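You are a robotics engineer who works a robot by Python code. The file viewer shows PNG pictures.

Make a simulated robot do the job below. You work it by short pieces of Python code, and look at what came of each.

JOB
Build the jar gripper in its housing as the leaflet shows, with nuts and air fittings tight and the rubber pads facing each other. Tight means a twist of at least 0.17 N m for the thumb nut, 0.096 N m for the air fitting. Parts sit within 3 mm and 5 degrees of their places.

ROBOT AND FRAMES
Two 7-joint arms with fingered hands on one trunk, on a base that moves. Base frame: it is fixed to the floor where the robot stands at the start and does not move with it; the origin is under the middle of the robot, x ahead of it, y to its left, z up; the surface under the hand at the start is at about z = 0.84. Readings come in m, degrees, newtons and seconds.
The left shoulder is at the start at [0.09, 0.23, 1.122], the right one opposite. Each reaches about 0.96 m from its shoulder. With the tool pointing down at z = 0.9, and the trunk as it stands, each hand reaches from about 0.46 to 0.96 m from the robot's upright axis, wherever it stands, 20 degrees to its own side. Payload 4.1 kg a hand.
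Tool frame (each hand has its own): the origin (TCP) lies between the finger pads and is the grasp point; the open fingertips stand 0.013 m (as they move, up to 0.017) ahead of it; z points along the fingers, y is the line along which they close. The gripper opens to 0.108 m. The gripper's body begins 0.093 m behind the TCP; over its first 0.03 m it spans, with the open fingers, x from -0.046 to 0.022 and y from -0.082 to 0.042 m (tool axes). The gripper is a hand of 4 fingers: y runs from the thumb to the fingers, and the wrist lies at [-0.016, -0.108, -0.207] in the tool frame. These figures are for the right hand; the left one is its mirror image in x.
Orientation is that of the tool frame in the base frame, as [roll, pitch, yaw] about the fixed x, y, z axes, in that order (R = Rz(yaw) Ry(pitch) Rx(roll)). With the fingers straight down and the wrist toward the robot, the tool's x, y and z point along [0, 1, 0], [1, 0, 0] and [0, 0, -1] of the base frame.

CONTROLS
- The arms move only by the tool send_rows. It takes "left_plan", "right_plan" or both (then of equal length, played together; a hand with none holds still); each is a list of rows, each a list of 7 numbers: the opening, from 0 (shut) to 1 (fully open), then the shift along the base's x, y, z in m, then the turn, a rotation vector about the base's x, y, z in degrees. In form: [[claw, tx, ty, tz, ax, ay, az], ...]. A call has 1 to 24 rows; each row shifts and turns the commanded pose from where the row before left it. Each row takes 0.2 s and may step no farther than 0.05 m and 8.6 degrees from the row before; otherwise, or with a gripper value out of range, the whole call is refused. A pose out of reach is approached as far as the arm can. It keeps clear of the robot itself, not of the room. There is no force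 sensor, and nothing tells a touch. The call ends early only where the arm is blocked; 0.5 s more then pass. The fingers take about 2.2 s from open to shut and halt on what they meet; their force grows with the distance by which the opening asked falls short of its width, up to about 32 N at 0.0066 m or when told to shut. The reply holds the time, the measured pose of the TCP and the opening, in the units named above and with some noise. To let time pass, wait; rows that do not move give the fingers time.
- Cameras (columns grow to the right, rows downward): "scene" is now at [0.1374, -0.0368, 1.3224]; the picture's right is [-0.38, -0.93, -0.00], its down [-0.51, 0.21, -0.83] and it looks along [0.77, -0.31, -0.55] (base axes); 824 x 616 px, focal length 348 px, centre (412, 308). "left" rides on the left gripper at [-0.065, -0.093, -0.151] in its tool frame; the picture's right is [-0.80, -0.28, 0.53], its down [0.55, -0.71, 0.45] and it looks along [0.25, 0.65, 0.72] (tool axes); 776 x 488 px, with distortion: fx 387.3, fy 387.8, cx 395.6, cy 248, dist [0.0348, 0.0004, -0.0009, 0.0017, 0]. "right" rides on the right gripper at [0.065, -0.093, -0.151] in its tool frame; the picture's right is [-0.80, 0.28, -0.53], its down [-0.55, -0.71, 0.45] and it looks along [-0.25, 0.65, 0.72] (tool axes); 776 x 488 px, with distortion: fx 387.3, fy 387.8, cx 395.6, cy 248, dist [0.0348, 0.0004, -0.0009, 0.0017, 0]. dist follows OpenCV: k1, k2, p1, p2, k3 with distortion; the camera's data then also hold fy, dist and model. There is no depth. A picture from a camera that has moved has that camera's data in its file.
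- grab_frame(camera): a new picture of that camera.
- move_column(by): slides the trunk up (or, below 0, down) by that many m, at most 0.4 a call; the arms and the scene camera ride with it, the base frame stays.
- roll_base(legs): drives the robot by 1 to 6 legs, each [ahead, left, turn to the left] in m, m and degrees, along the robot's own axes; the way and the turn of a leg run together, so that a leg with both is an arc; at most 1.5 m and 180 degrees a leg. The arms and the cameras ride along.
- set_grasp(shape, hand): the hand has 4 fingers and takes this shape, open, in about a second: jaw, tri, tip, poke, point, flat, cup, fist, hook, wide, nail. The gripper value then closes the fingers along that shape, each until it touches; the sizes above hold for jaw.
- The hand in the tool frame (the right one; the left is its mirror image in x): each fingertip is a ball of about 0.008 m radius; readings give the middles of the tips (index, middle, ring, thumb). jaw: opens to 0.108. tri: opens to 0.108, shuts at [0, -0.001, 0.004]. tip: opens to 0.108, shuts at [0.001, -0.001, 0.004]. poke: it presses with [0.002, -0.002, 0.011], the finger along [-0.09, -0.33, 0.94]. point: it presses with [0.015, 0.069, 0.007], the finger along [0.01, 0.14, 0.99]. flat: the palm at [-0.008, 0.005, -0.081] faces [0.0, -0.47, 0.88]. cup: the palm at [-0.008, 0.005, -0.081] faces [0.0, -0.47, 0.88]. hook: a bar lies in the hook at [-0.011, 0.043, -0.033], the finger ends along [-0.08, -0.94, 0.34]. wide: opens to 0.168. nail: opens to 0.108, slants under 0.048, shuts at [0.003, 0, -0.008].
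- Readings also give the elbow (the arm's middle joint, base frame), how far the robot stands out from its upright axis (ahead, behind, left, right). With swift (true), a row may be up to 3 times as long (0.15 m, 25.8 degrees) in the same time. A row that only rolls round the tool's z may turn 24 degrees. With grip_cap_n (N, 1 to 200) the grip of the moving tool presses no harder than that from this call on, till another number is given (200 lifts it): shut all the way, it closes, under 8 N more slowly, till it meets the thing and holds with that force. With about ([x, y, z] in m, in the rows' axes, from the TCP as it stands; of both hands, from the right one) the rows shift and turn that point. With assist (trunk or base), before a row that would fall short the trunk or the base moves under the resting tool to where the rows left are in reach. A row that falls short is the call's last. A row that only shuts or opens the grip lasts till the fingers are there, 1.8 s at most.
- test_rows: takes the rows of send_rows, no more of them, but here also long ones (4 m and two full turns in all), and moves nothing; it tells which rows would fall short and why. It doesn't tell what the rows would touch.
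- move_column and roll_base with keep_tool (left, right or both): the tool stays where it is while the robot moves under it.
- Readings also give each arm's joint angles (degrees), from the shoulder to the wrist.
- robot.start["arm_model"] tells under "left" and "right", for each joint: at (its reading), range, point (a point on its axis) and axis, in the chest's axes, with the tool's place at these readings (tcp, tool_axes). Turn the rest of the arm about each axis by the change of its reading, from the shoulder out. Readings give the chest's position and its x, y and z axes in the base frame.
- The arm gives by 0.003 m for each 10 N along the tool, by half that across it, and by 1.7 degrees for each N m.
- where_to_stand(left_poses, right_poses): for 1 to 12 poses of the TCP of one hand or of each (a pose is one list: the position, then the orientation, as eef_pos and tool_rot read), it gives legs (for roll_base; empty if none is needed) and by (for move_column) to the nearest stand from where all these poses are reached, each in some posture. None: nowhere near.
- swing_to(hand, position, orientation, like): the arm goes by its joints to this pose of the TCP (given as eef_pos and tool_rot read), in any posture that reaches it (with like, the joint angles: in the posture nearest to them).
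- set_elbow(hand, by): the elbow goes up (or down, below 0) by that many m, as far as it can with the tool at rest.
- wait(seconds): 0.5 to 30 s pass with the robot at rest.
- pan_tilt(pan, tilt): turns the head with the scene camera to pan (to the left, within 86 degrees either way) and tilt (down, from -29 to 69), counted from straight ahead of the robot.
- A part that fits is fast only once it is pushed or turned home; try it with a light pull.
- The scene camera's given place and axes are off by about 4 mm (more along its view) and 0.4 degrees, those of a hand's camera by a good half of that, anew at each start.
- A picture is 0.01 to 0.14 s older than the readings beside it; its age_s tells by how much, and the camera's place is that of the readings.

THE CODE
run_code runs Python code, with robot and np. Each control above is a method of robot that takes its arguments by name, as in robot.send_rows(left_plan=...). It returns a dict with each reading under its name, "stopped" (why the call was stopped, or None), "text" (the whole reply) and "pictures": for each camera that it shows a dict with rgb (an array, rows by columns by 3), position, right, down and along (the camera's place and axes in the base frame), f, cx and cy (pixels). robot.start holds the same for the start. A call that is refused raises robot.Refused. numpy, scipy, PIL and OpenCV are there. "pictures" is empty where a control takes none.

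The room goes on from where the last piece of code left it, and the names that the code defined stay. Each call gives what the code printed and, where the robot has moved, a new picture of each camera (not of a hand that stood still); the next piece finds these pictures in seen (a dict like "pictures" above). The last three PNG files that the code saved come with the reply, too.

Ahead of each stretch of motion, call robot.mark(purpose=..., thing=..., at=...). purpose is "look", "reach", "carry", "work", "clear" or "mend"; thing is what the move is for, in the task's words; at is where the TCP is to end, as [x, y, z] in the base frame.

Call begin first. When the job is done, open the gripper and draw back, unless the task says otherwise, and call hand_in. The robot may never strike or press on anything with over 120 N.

Request:
begin()

```text
The code runs in /workdir/runs/start0.
time: 0.0
left_eef_pos: [0.6304, -0.113, 1.1124]
left_tool_rot: [-179.9, -0.1, 90.0]
left_grip_width: 0.1078
left_shape: jaw
left_fingertips: [[-0.0096, 0.0609, 0.0038], [0.0092, 0.0617, 0.004], [0.028, 0.0624, 0.0001], [0.0068, -0.061, 0.0014]]
left_joint angles: [111.5, 27.8, -69.5, 73.1, -103.9, 89.3, -111.3]
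left_elbow: [0.4436, 0.2236, 1.2757]
right_eef_pos: [0.434, -0.5296, 1.1812]
right_tool_rot: [-179.9, 0.0, 90.1]
right_grip_width: 0.108
right_shape: jaw
right_fingertips: [[0.0091, 0.0609, 0.0041], [-0.01, 0.0626, 0.0039], [-0.0287, 0.0619, 0.0004], [-0.0069, -0.0612, 0.0028]]
right_joint angles: [50.8, 132.8, -31.7, 116.7, 121.4, -61.7, 16.6]
right_elbow: [-0.0103, -0.5362, 1.3168]
trunk travel left (down, up): [-0.6, 0.34]
robot x, y, heading: [-0.002, -0.0044, 0.1]
stands out: [0.712, 0.289, 0.31, 0.622]
chest position: [0.0033, -0.0017, 1.0922]
chest axes: [[1.0, 0.0, -0.0031], [0.0, 1.0, 0.0022], [0.0031, -0.0022, 1.0]]
head pan, tilt: [-22.2, 33.5]
at 0 s; pictures: scene, right, left
```

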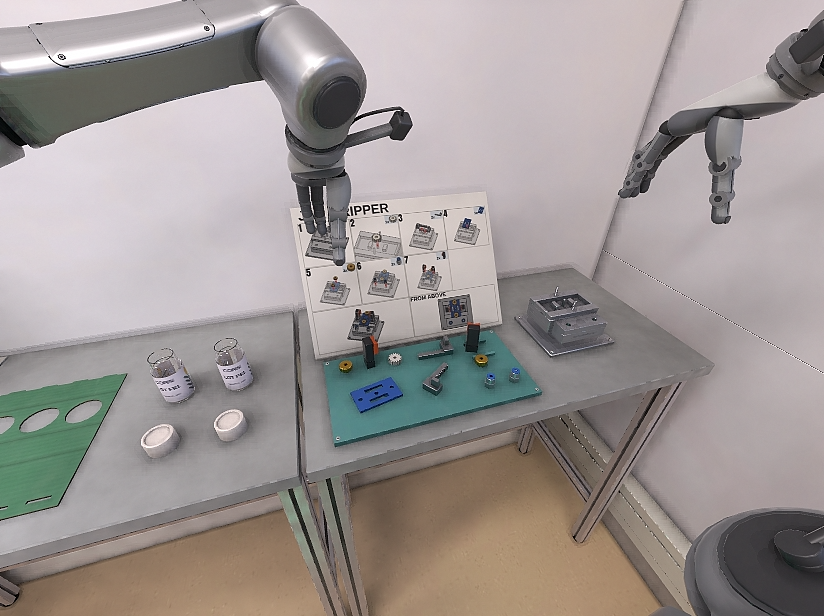

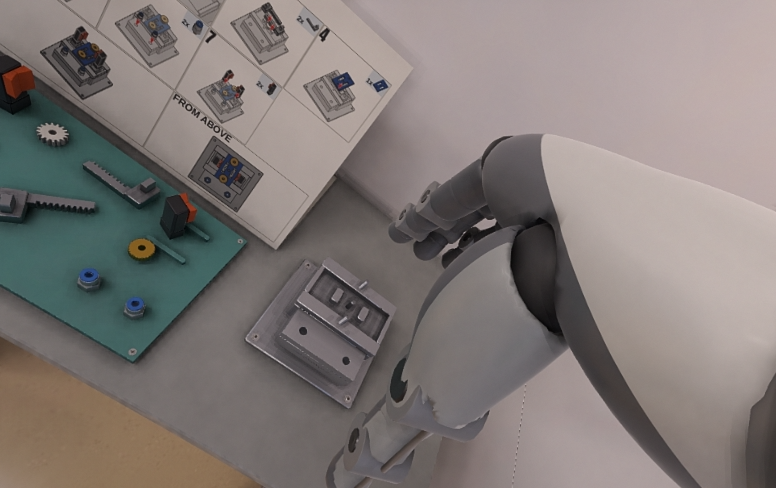

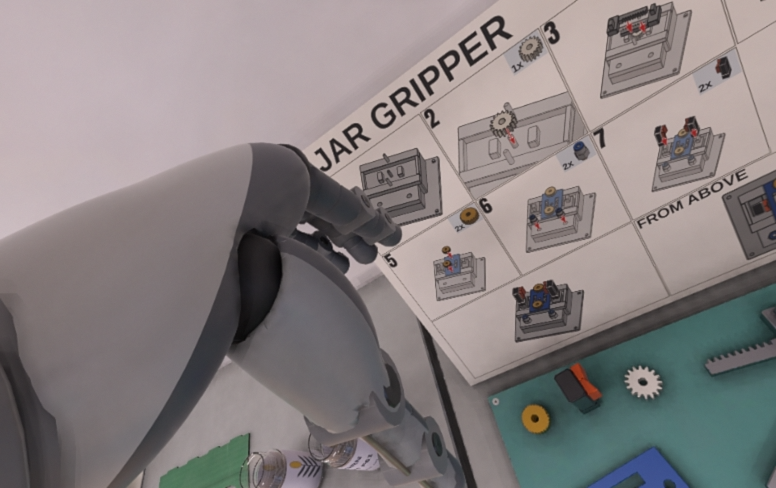

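```python
from PIL import Image
import cv2, os, json
print(os.getcwd(), os.listdir('.'))
print(robot.start.keys())
P=robot.start['pictures']
for k,v in P.items():
    print(k,{a:b for a,b in v.items() if a!='rgb'})
print(robot.start['arm_model'])
def crop(img,box,s,name):
    im=Image.fromarray(img).crop(box); im=im.resize((int(im.width*s),int(im.height*s)),Image.LANCZOS); im.save(name)
crop(P['left']['rgb'],(330,0,776,360),3.5,'a.png')
crop(P['right']['rgb'],(0,0,420,260),3.5,'b.png')
crop(P['scene']['rgb'],(280,180,640,460),4,'c.png')
```

```text
/workdir/runs/start0 ['now.json', '.link', '.new', '.mark', '.shown', 'printed.txt', 'pics']
dict_keys(['stopped', 'text', 'time', 'left_eef_pos', 'left_tool_rot', 'left_grip_width', 'left_shape', 'left_fingertips', 'left_joint angles', 'left_elbow', 'right_eef_pos', 'right_tool_rot', 'right_grip_width', 'right_shape', 'right_fingertips', 'right_joint angles', 'right_elbow', 'trunk travel left (down, up)', 'robot x, y, heading', 'stands out', 'chest position', 'chest axes', 'head pan, tilt', 'pictures', 'arm_model'])
scene {'position': array([ 0.1374, -0.0368,  1.3224]), 'right': array([-3.775e-01, -9.260e-01, -8.000e-04]), 'down': array([-0.5132,  0.21  , -0.8322]), 'along': array([ 0.7708, -0.3137, -0.5545]), 'f': 347.8, 'cx': 412.0, 'cy': 308.0, 'age_s': 0.026}
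right {'position': array([ 0.3413, -0.4648,  1.3333]), 'right': array([ 0.2841, -0.7986,  0.5307]), 'down': array([-0.7053, -0.549 , -0.4486]), 'along': array([ 0.6495, -0.2469, -0.7192]), 'f': 387.3, 'cx': 395.6, 'cy': 248.0, 'fy': 387.8, 'dist': array([ 0.0348,  0.0004, -0.0009,  0.0017,  0.    ]), 'model': 'radial', 'age_s': 0.045}
left {'position': array([ 0.5375, -0.1781,  1.2645]), 'right': array([-0.2845, -0.7964, -0.5337]), 'down': array([-0.7055,  0.5508, -0.4458]), 'along': array([ 0.6491,  0.2498, -0.7185]), 'f': 387.3, 'cx': 395.6, 'cy': 248.0, 'fy': 387.8, 'dist': array([ 0.0348,  0.0004, -0.0009,  0.0017,  0.    ]), 'model': 'radial', 'age_s': 0.031}
{'left': {'at': [111.49, 27.82, -69.54, 73.1, -103.95, 89.3, -111.31], 'range': [[-66.0, 170.0], [-23.0, 147.0], [-147.0, 147.0], [2.0, 144.0], [-164.0, 164.0], [-115.0, 115.0], [-172.0, 172.0]], 'point': [[0.0666, 0.1681, 0.0001], [0.0867, 0.2329, 0.0285], [0.1916, 0.241, 0.0745], [0.4374, 0.2286, 0.1852], [0.496, 0.1416, 0.219], [0.5143, -0.0912, 0.2302], [0.5476, -0.0913, 0.1865]], 'axis': [[0.0009, -0.956, -0.2934], [-0.3691, -0.273, 0.8884], [-0.9133, -0.0707, -0.4012], [0.406, -0.0795, -0.9104], [-0.2966, 0.9308, -0.2136], [0.741, 0.3654, 0.5634], [-0.606, 0.0025, 0.7955]], 'slides': [False, False, False, False, False, False, False], 'tcp': [0.6236, -0.1081, 0.0239], 'tool_axes': [[-0.0002, 1.0, -0.0033], [1.0, 0.0002, 0.0052], [0.0052, -0.0033, -1.0]]}, 'right': {'at': [50.81, 132.81, -31.73, 116.66, 121.38, -61.67, 16.56], 'range': [[-66.0, 170.0], [-23.0, 147.0], [-147.0, 147.0], [2.0, 144.0], [-164.0, 164.0], [-115.0, 115.0], [-172.0, 172.0]], 'point': [[0.0666, -0.1633, 0.0009], [0.0834, -0.2345, 0.0087], [0.0447, -0.324, 0.0694], [-0.017, -0.5364, 0.224], [0.0875, -0.5334, 0.2588], [0.3175, -0.5394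, 0.3], [0.3509, -0.5395, 0.2563]], 'axis': [[-0.0009, -0.9547, 0.2976], [-0.6295, -0.2307, -0.742], [-0.3368, -0.7795, 0.5281], [-0.2645, 0.6166, 0.7415], [0.9587, 0.2515, 0.1329], [0.227, -0.958, 0.1754], [0.6058, -0.0022, -0.7956]], 'slides': [False, False, False, False, False, False, False], 'tcp': [0.4268, -0.5237, 0.0936], 'tool_axes': [[-0.0002, 1.0, -0.0028], [1.0, 0.0002, 0.0051], [0.0051, -0.0028, -1.0]]}}
at 0 s; pictures: a.png, b.png, c.png
```

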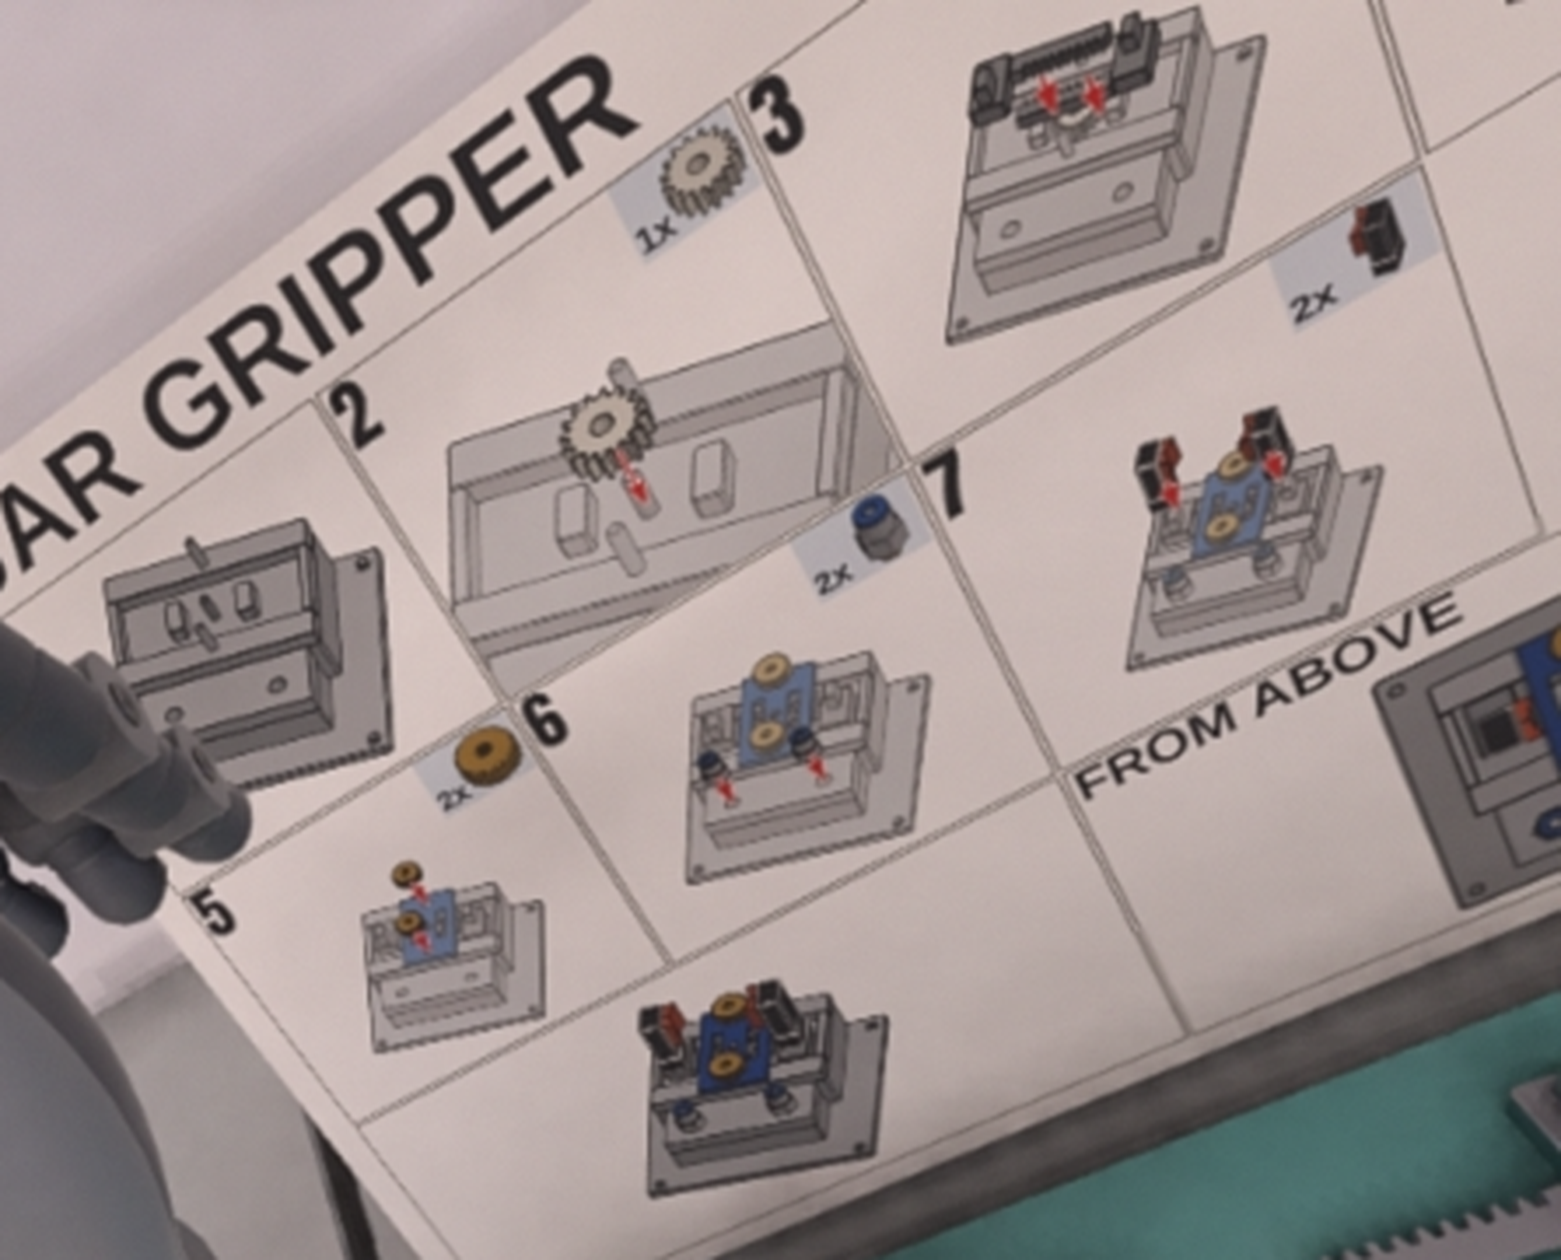

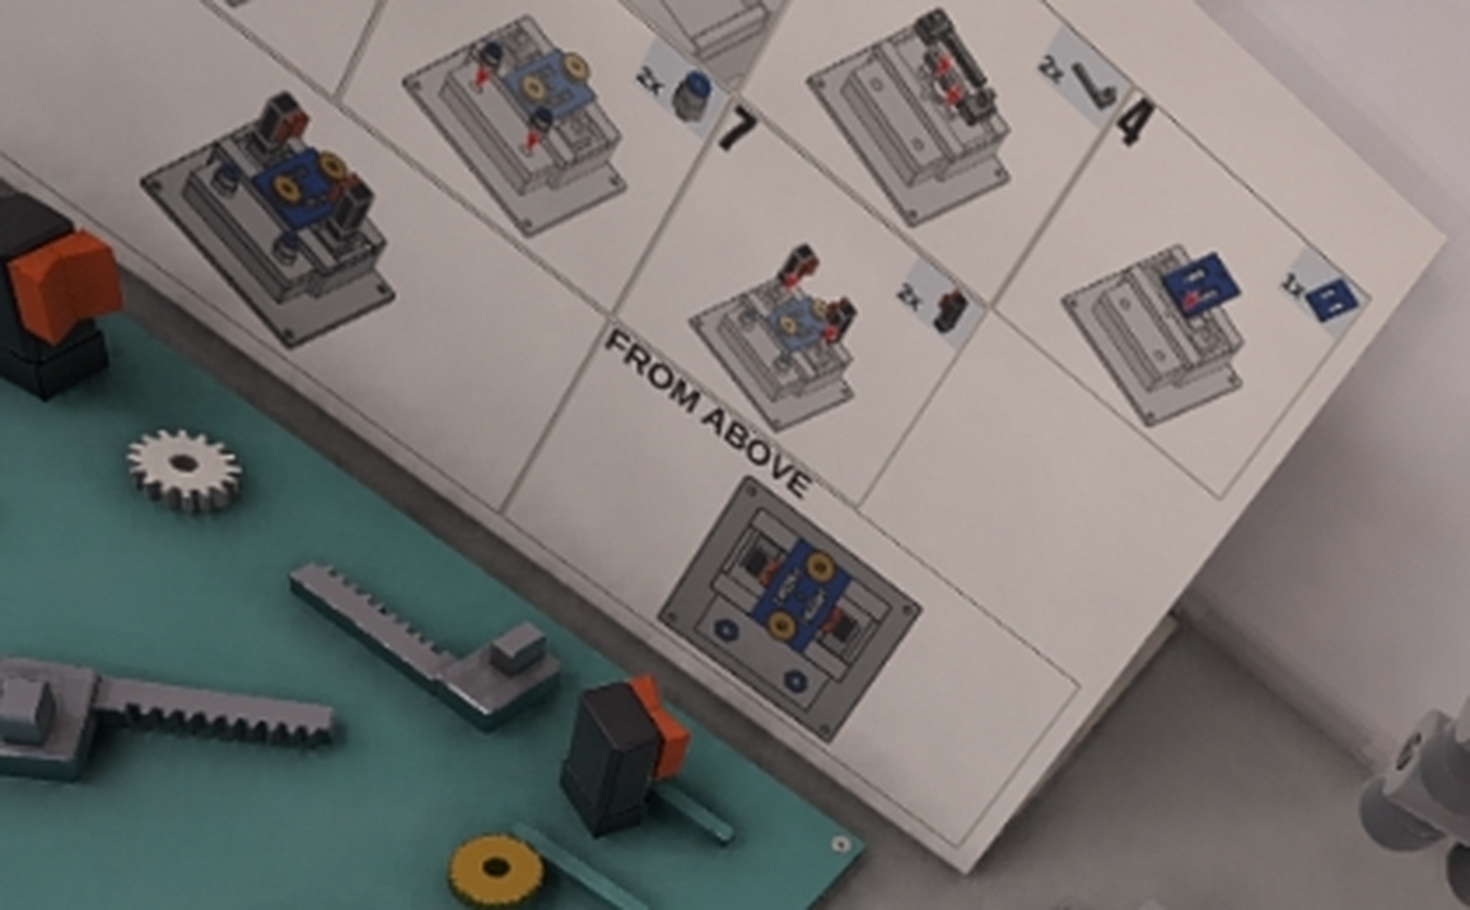

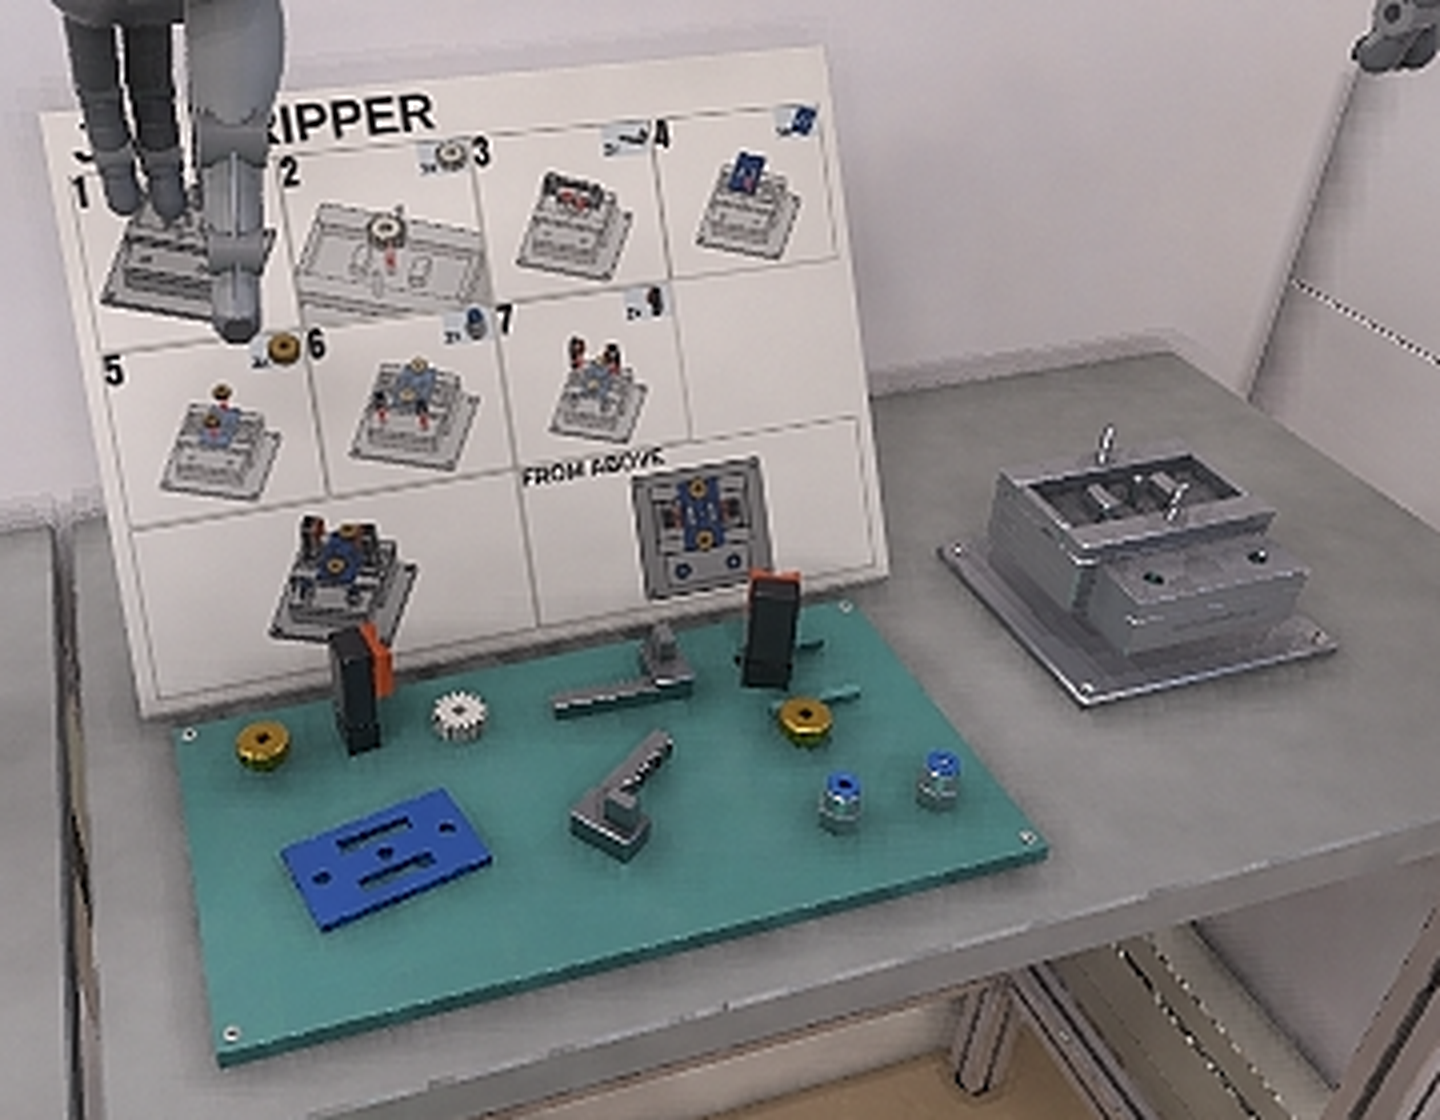

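```python
import numpy as np, cv2, time
from scipy.spatial.transform import Rotation as Rot
np.set_printoptions(precision=4,suppress=True,linewidth=160)
def Rm(rpy): return Rot.from_euler('xyz',rpy,degrees=True).as_matrix()
def camR(c):
    M=np.array([c['right'],c['down'],c['along']]).T
    u,s,vt=np.linalg.svd(M); return u@vt
def Kd(c):
    K=np.array([[c['f'],0,c['cx']],[0,c.get('fy',c['f']),c['cy']],[0,0,1.]])
    return K,np.array(c.get('dist',np.zeros(5)),float)
def proj(c,X):
    X=np.asarray(X,float); sh=X.shape[:-1]; X=X.reshape(-1,3)
    Y=(X-c['position'])@camR(c); K,d=Kd(c)
    x=Y[:,0]/Y[:,2]; y=Y[:,1]/Y[:,2]; r2=x*x+y*y
    f=1+d[0]*r2+d[1]*r2*r2
    xd=x*f+2*d[2]*x*y+d[3]*(r2+2*x*x); yd=y*f+d[2]*(r2+2*y*y)+2*d[3]*x*y
    return np.stack([K[0,0]*xd+K[0,2],K[1,1]*yd+K[1,2]],-1).reshape(sh+(2,))
def ray(c,uv):
    K,d=Kd(c); p=cv2.undistortPoints(np.array(uv,float).reshape(-1,1,2),K,d).reshape(-1,2)
    v=np.c_[p,np.ones(len(p))]@camR(c).T
    v/=np.linalg.norm(v,axis=1)[:,None]
    return v[0] if np.ndim(uv)==1 else v
def onz(c,uv,z):
    v=ray(c,uv); t=(z-c['position'][2])/v[...,2]
    return c['position']+v*np.asarray(t)[...,None]
def tri(obs):
    A=np.zeros((3,3));b=np.zeros(3)
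    for c,uv in obs:
        v=ray(c,uv);M=np.eye(3)-np.outer(v,v);A+=M;b+=M@c['position']
    X=np.linalg.solve(A,b)
    return X,[np.round(proj(c,X)-np.array(uv),1) for c,uv in obs]
r=robot.grab_frame(camera='right'); print(r.keys()); print(r['text'])
def grab(cam,n=6):
    acc=[];cs=[]
    for i in range(n):
        r=robot.grab_frame(camera=cam); c=r['pictures'][cam]; acc.append(c['rgb'].astype(np.float32)); cs.append(c)
    c=dict(cs[-1]); c['rgb']=np.clip(np.mean(acc,0)+.5,0,255).astype(np.uint8)
    for k in ['position','right','down','along']: c[k]=np.mean([x[k] for x in cs],0)
    c['sd']=np.std(acc,0).mean(); c['possd']=np.std([x['position'] for x in cs],0)
    return c
t=time.time()
S0=grab('scene');R0=grab('right');L0=grab('left')
print(time.time()-t,S0['sd'],R0['sd'],L0['sd'],R0['possd'])
def zoom(c,box,s,name,grid=True,pts=None,gam=1.0):
    img=c['rgb'] if isinstance(c,dict) else c
    x0,y0,x1,y1=box
    M=np.array([[s,0,-x0*s],[0,s,-y0*s]],float)
    o=cv2.warpAffine(img,M,(int((x1-x0)*s),int((y1-y0)*s)),flags=cv2.INTER_CUBIC)
    if gam!=1: o=(255*(o/255.)**gam).astype(np.uint8)
    o=np.ascontiguousarray(o)
    if grid:
        st=10 if s>=5 else (20 if s>=3 else 50)
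        for x in range(int(np.ceil(x0/st)*st),int(x1),st):
            cv2.line(o,(int((x-x0)*s),0),(int((x-x0)*s),8),(255,255,0),1); cv2.putText(o,str(x),(int((x-x0)*s)-12,20),0,0.4,(255,255,0),1)
        for y in range(int(np.ceil(y0/st)*st),int(y1),st):
            cv2.line(o,(0,int((y-y0)*s)),(8,int((y-y0)*s)),(255,255,0),1); cv2.putText(o,str(y),(10,int((y-y0)*s)+4),0,0.4,(255,255,0),1)
    if pts is not None:
        for p in np.array(pts).reshape(-1,2):
            cv2.circle(o,(int(round((p[0]-x0)*s)),int(round((p[1]-y0)*s))),2,(255,0,0),-1)
    if name: Image.fromarray(o).save(name)
    return o
zoom(R0,(230,240,410,420),7,'a.png',gam=0.7)
zoom(R0,(0,100,260,370),5,'b.png',gam=0.7)
zoom(R0,(170,120,280,230),10,'c.png',gam=0.7)
```

```text
dict_keys(['stopped', 'text', 'taken', 'pictures'])
taken
27.53477716445923 0.7162841 5.034719 6.682087 [0. 0. 0.]
at 0 s; pictures: a.png, b.png, c.png
```

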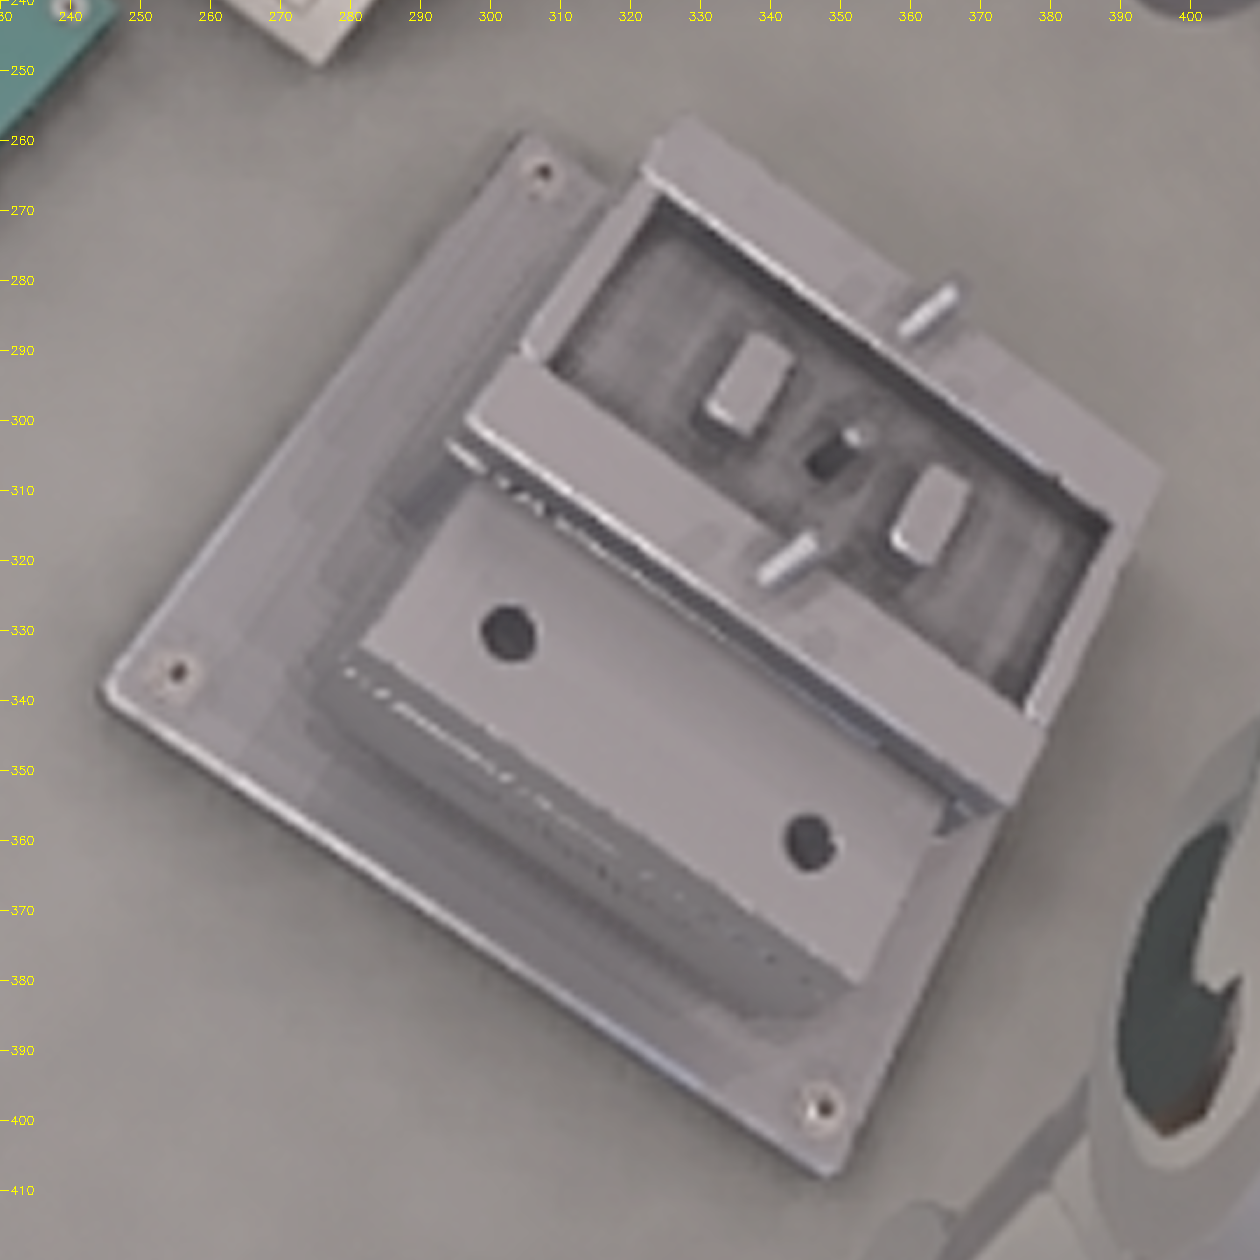

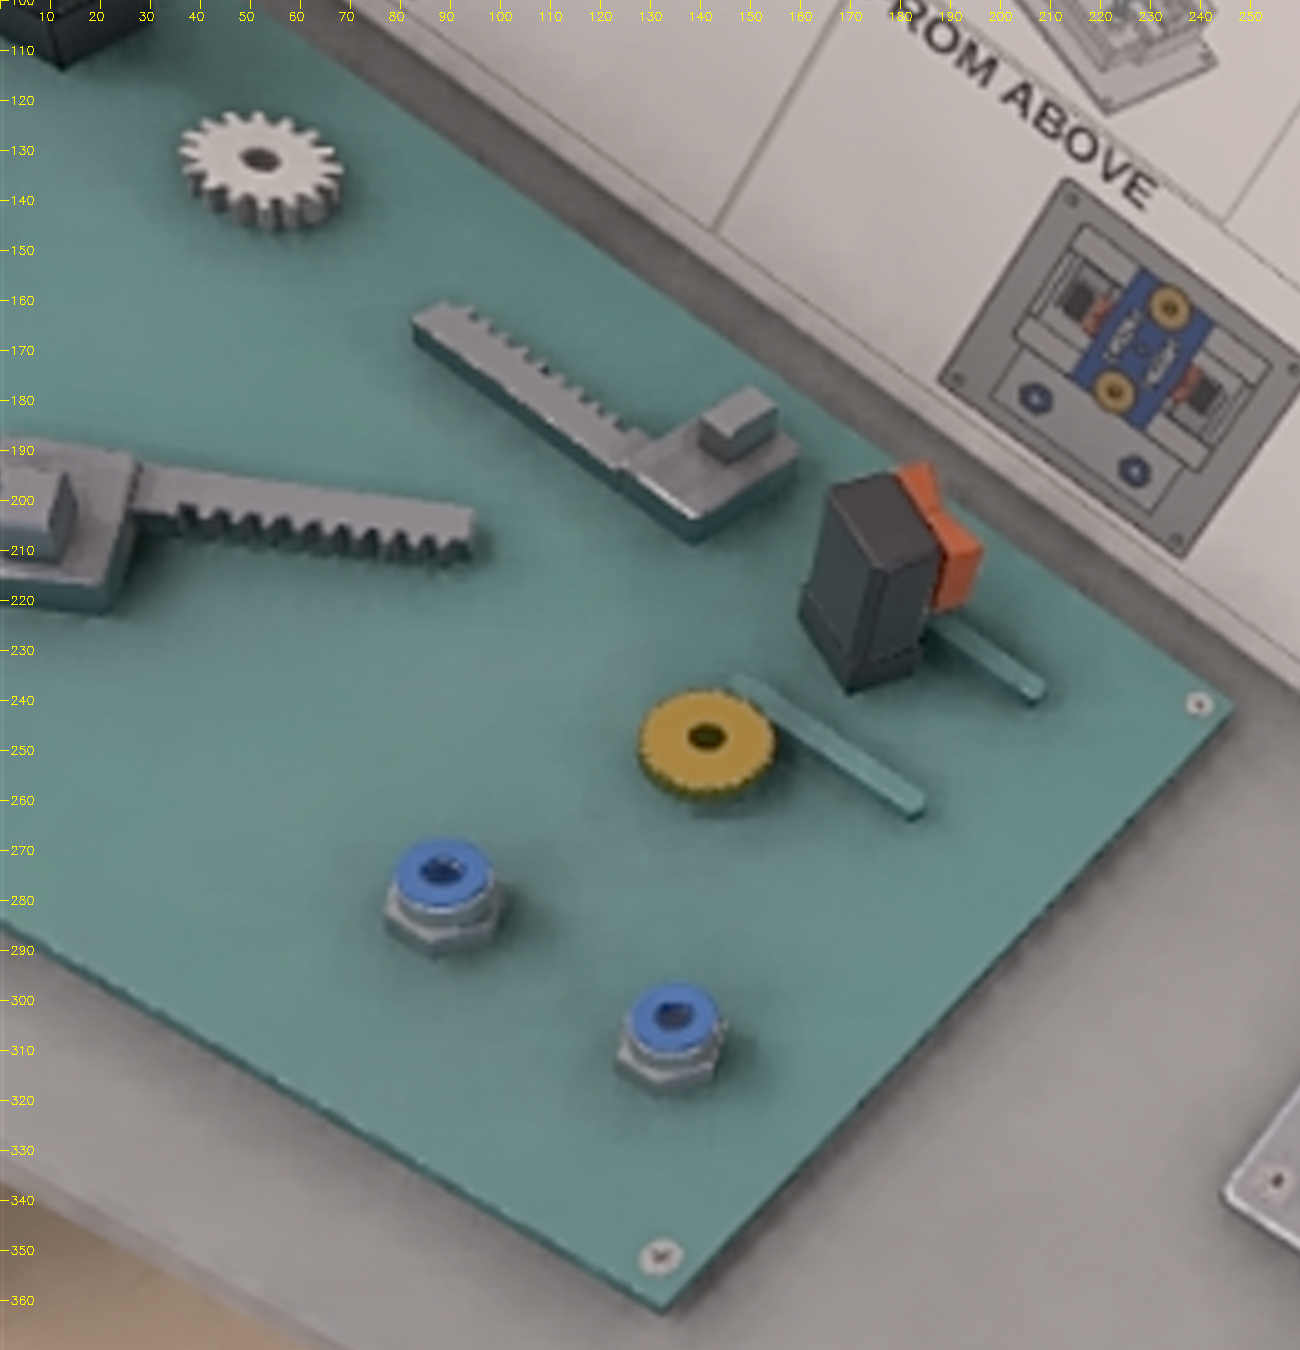

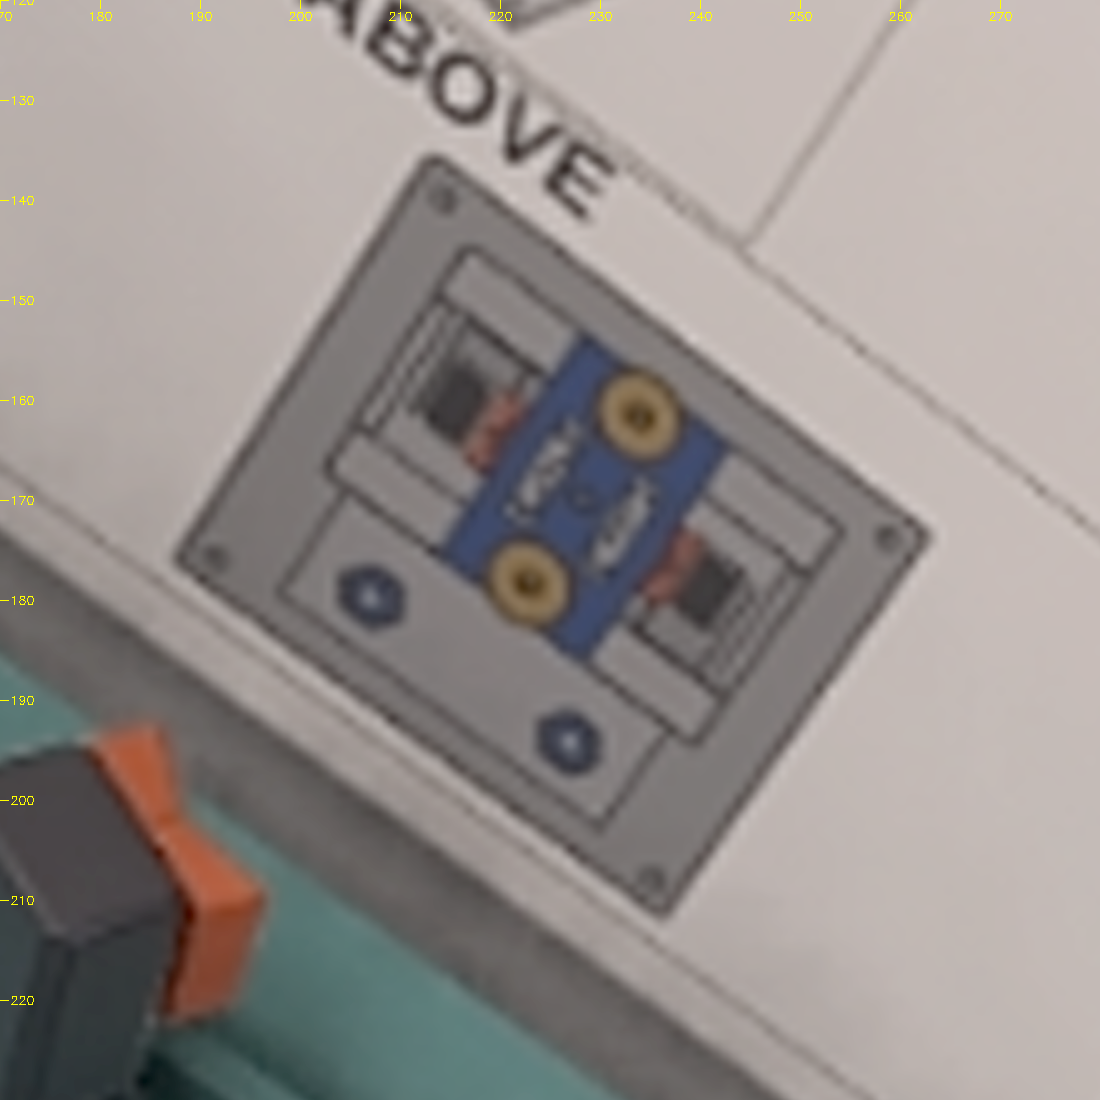

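```python
zoom(S0,(505,275,625,365),11,'a.png',gam=0.8)
zoom(S0,(320,315,550,450),6.5,'b.png',gam=0.8)
zoom(L0,(480,270,776,488),5,'c.png',gam=0.7)
```

```text
at 0 s; pictures: a.png, b.png, c.png
```

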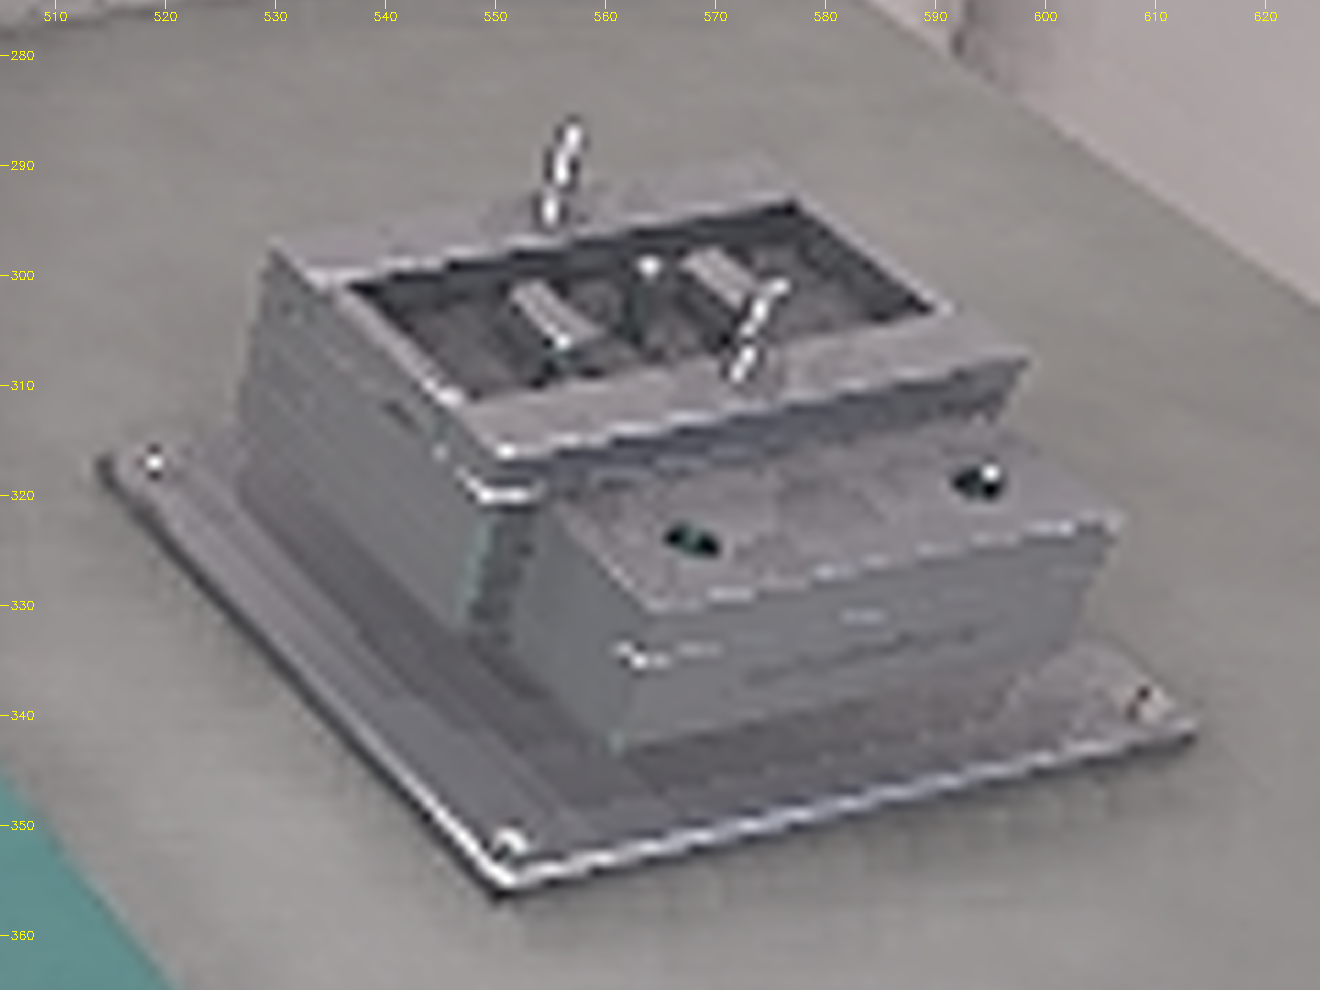

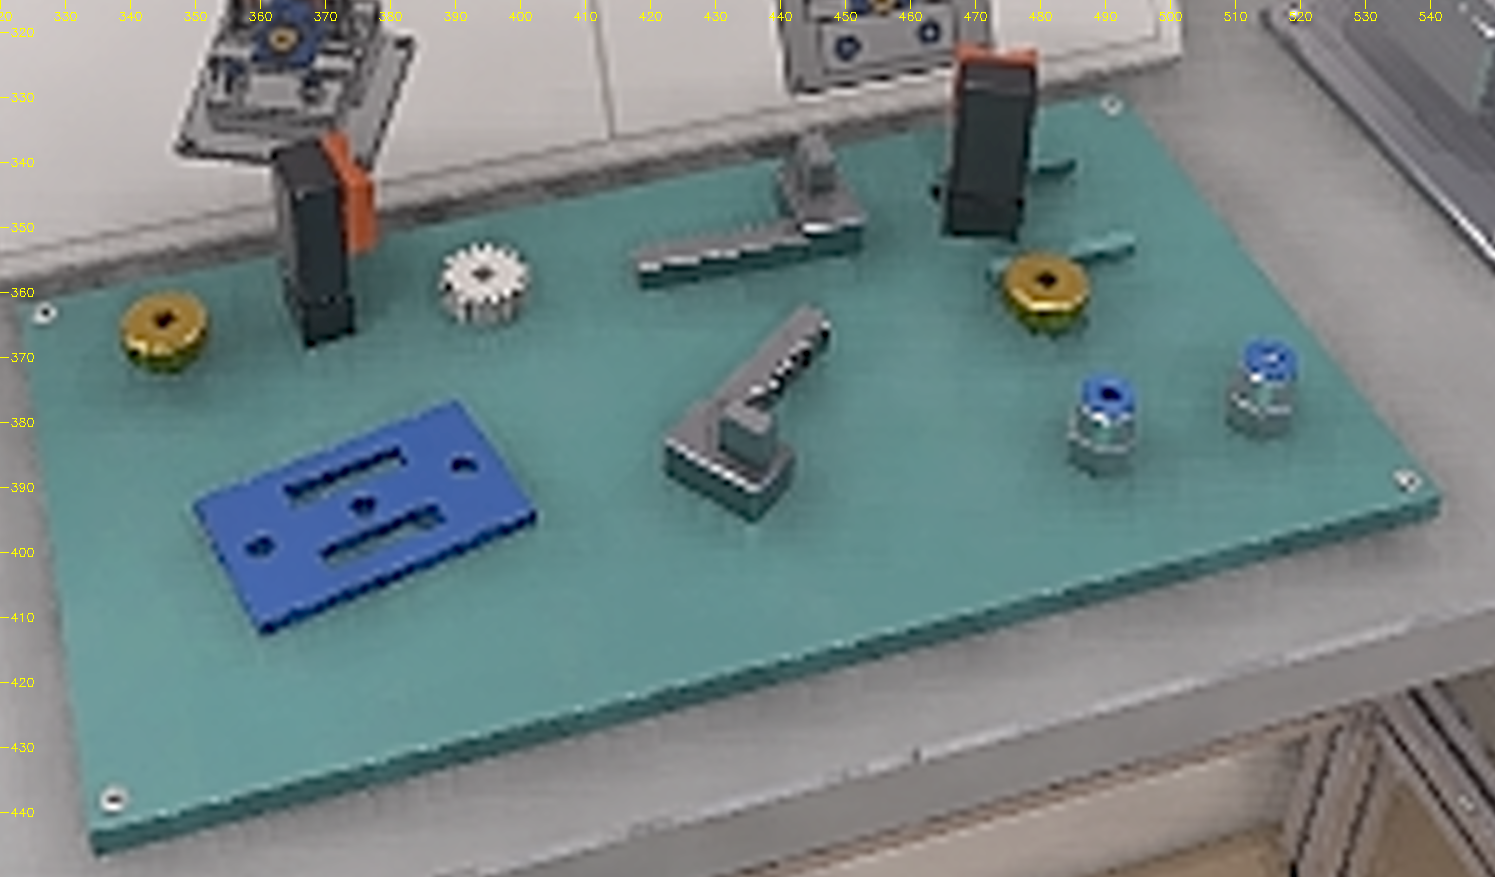

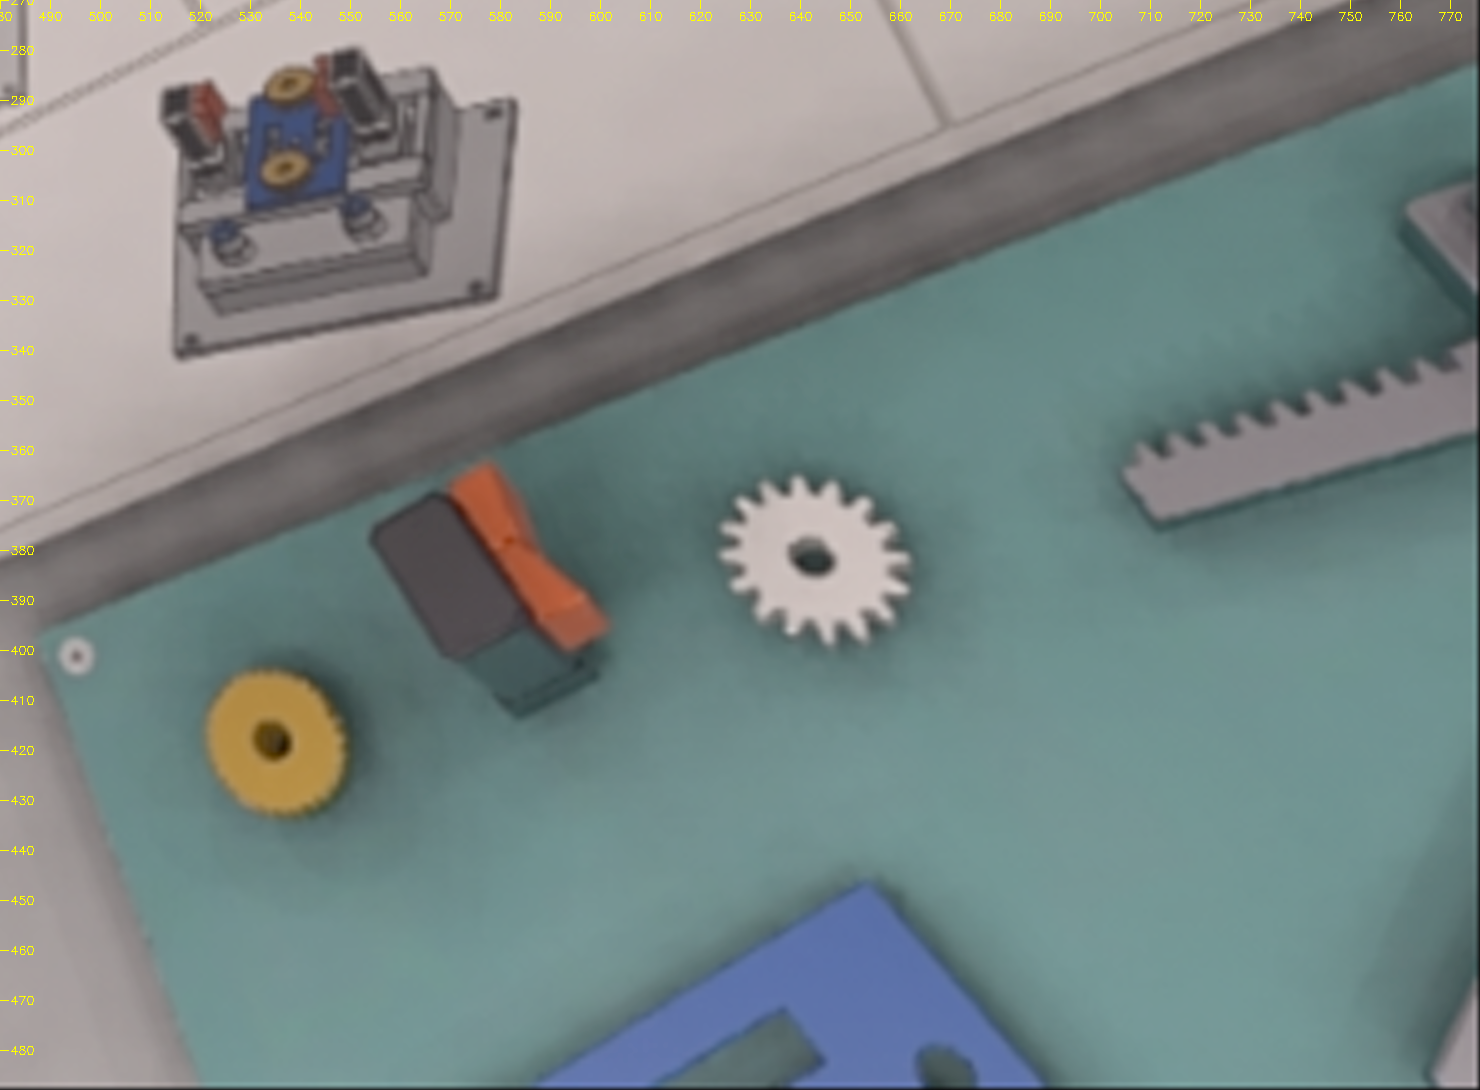

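```python
def px(box,s,x,y): return (box[0]+x/s,box[1]+y/s)
sA=lambda x,y:(S0,px((505,275),11,x,y)); sB=lambda x,y:(S0,px((320,315),6.5,x,y)); lC=lambda x,y:(L0,px((480,270),5,x,y))
rA=lambda x,y:(R0,px((230,240),7,x,y)); rB=lambda x,y:(R0,px((0,100),5,x,y))
pts0={
'mat_fl':[sB(45,313),lC(77,656)],
'mat_fr':[sB(1112,104),rB(1199,704)],
'mat_nr':[sB(1407,480),rB(661,1256)],
'gear':[sB(483,273),lC(812,557),rB(260,159)],
'nutL':[sB(164,320),lC(271,740)],
'nutR':[sB(1046,280),rB(707,737)],
'fit1':[sB(1109,394),rB(443,872)],
'fit2':[sB(1270,359),rB(674,1016)],
'h_fl':[sA(154,461),rA(543,173)],
'h_nl':[sA(505,843),rA(178,672)],
'h_nr':[sA(1146,698),rA(824,1108)],
'port1':[sA(692,541),rA(509,633)],
'port2':[sA(980,483),rA(809,843)],
'studF_top':[sA(573,128),rA(950,293)],
'studN_top':[sA(775,286),rA(809,542)],
'axle_top':[sA(650,265),rA(853,436)],
'wall_nl':[sA(506,452),rA(468,419)],
'wall_nr':[sA(1026,358),rA(1010,803)],
'wall_fl':[sA(274,243),rA(685,117)],
'wall_fr':[sA(765,152),rA(1165,470)],
'rack1_tipA':[lC(1160,522),rB(413,320),sB(640,268)],
}
for k,o in pts0.items():
    X,e=tri(o); print(k,X,e)
print(onz(S0,sB(113,799)[1],0.848))
```

```text
mat_fl [ 0.6542 -0.0746  0.8673] [array([1.2, 0.3]), array([-2.5,  0. ])]
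mat_fr [ 0.6237 -0.4211  0.8633] [array([1., 1.]), array([ 0.4, -2.3])]
mat_nr [ 0.453  -0.4059  0.8602] [array([1.6, 1.2]), array([ 0.8, -3.4])]
gear [ 0.6133 -0.1969  0.8724] [array([1.5, 1.4]), array([-1.2,  0.9]), array([ 1.1, -3.2])]
nutL [ 0.6228 -0.1039  0.8814] [array([1.1, 0.2]), array([-2.5,  0. ])]
nutR [ 0.545  -0.3461  0.8761] [array([1.3, 1.3]), array([ 0.6, -3. ])]
fit1 [ 0.4916 -0.3323  0.8842] [array([1.5, 1.4]), array([ 0.8, -3.5])]
fit2 [ 0.4874 -0.3813  0.8834] [array([1.4, 1.2]), array([ 0.7, -3.1])]
h_fl [ 0.6496 -0.5131  0.8597] [array([0.7, 0.7]), array([ 0.3, -1.6])]
h_nl [ 0.5274 -0.5027  0.8555] [array([1.4, 1. ]), array([ 0.4, -2.7])]
h_nr [ 0.5127 -0.6422  0.8594] [array([1. , 0.5]), array([ 0.1, -1.8])]
port1 [ 0.5402 -0.5421  0.9054] [array([1.1, 0.8]), array([ 0.3, -2.3])]
port2 [ 0.5342 -0.605   0.9057] [array([1.1, 0.7]), array([ 0.1, -2.1])]
studF_top [ 0.6242 -0.579   0.9388] [array([1.1, 1. ]), array([ 0.4, -2.4])]
studN_top [ 0.5653 -0.5741  0.9383] [array([1. , 0.7]), array([ 0.2, -2.1])]
axle_top [ 0.5965 -0.5776  0.9236] [array([1. , 0.8]), array([ 0.3, -2.1])]
wall_nl [ 0.5644 -0.5172  0.9161] [array([1.1, 0.9]), array([ 0.3, -2.2])]
wall_nr [ 0.5551 -0.6344  0.9138] [array([0.9, 0.5]), array([ 0.1, -1.7])]
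wall_fl [ 0.6412 -0.5248  0.9152] [array([0.9, 0.9]), array([ 0.4, -2. ])]
wall_fr [ 0.6307 -0.6402  0.9171] [array([0.7, 0.6]), array([ 0.2, -1.5])]
rack1_tipA [ 0.5984 -0.2408  0.8718] [array([-1. ,  0.3]), array([ 0.7, -3.1]), array([1.5, 1.4])]
[ 0.4993 -0.0569  0.848 ]
at 0 s; pictures: none, as the robot has not moved
```

```python
for n,uv,z in [('tab BR',(570,264),0.852),('tab FR',(714,367),0.852),('tab FL',(303,476),0.852),('tab BL',(297,310),0.852),('leg foot',(578,542),0),('skirt1',(560,470),0),('skirt2',(660,600),0),('skirt top',(690,555),0.1),('leaf BL',(316,360),0.856),('leaf BR',(502,324),0.856)]:
    print(n,onz(S0,uv,z))
print('leaf TR',tri([(S0,(486,191.5)),(R0,(413,68))]))
print('leaf BR',tri([(S0,(502,324)),(R0,(276,249))]))
print('leaf BL',tri([(S0,(316,360)),(L0,(472,385))]))
print('tab BR',tri([(S0,(570,264)),(R0,(338,176))]))
zoom(S0,(412,0,824,616),2.2,'a.png',gam=0.9)
zoom(R0,(0,0,776,488),2,'b.png',gam=0.7)
```

```text
tab BR [ 0.8324 -0.833   0.852 ]
tab FR [ 0.3778 -0.7678  0.852 ]
tab FL [0.4528 0.0015 0.852 ]
tab BL [ 0.8886 -0.0421  0.852 ]
leg foot [ 0.4284 -0.7656  0.    ]
skirt1 [ 0.6581 -0.8927  0.    ]
skirt2 [ 0.212  -0.8782  0.    ]
skirt top [ 0.2489 -1.0018  0.1   ]
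leaf BL [ 0.686  -0.0552  0.856 ]
leaf BR [ 0.6482 -0.4644  0.856 ]
leaf TR (array([ 0.7909, -0.4779,  1.1118]), [array([0.2, 0.6]), array([ 0.5, -1.3])])
leaf BR (array([ 0.6466, -0.4652,  0.8551]), [array([0.6, 0.7]), array([ 0.3, -1.5])])
leaf BL (array([ 0.6818, -0.0569,  0.8582]), [array([1.1, 0.3]), array([-2., -0.])])
tab BR (array([ 0.5531, -0.4796,  1.0812]), [array([ -9.4, -17.9]), array([-16.7,  38.1])])
at 0 s; pictures: a.png, b.png
```

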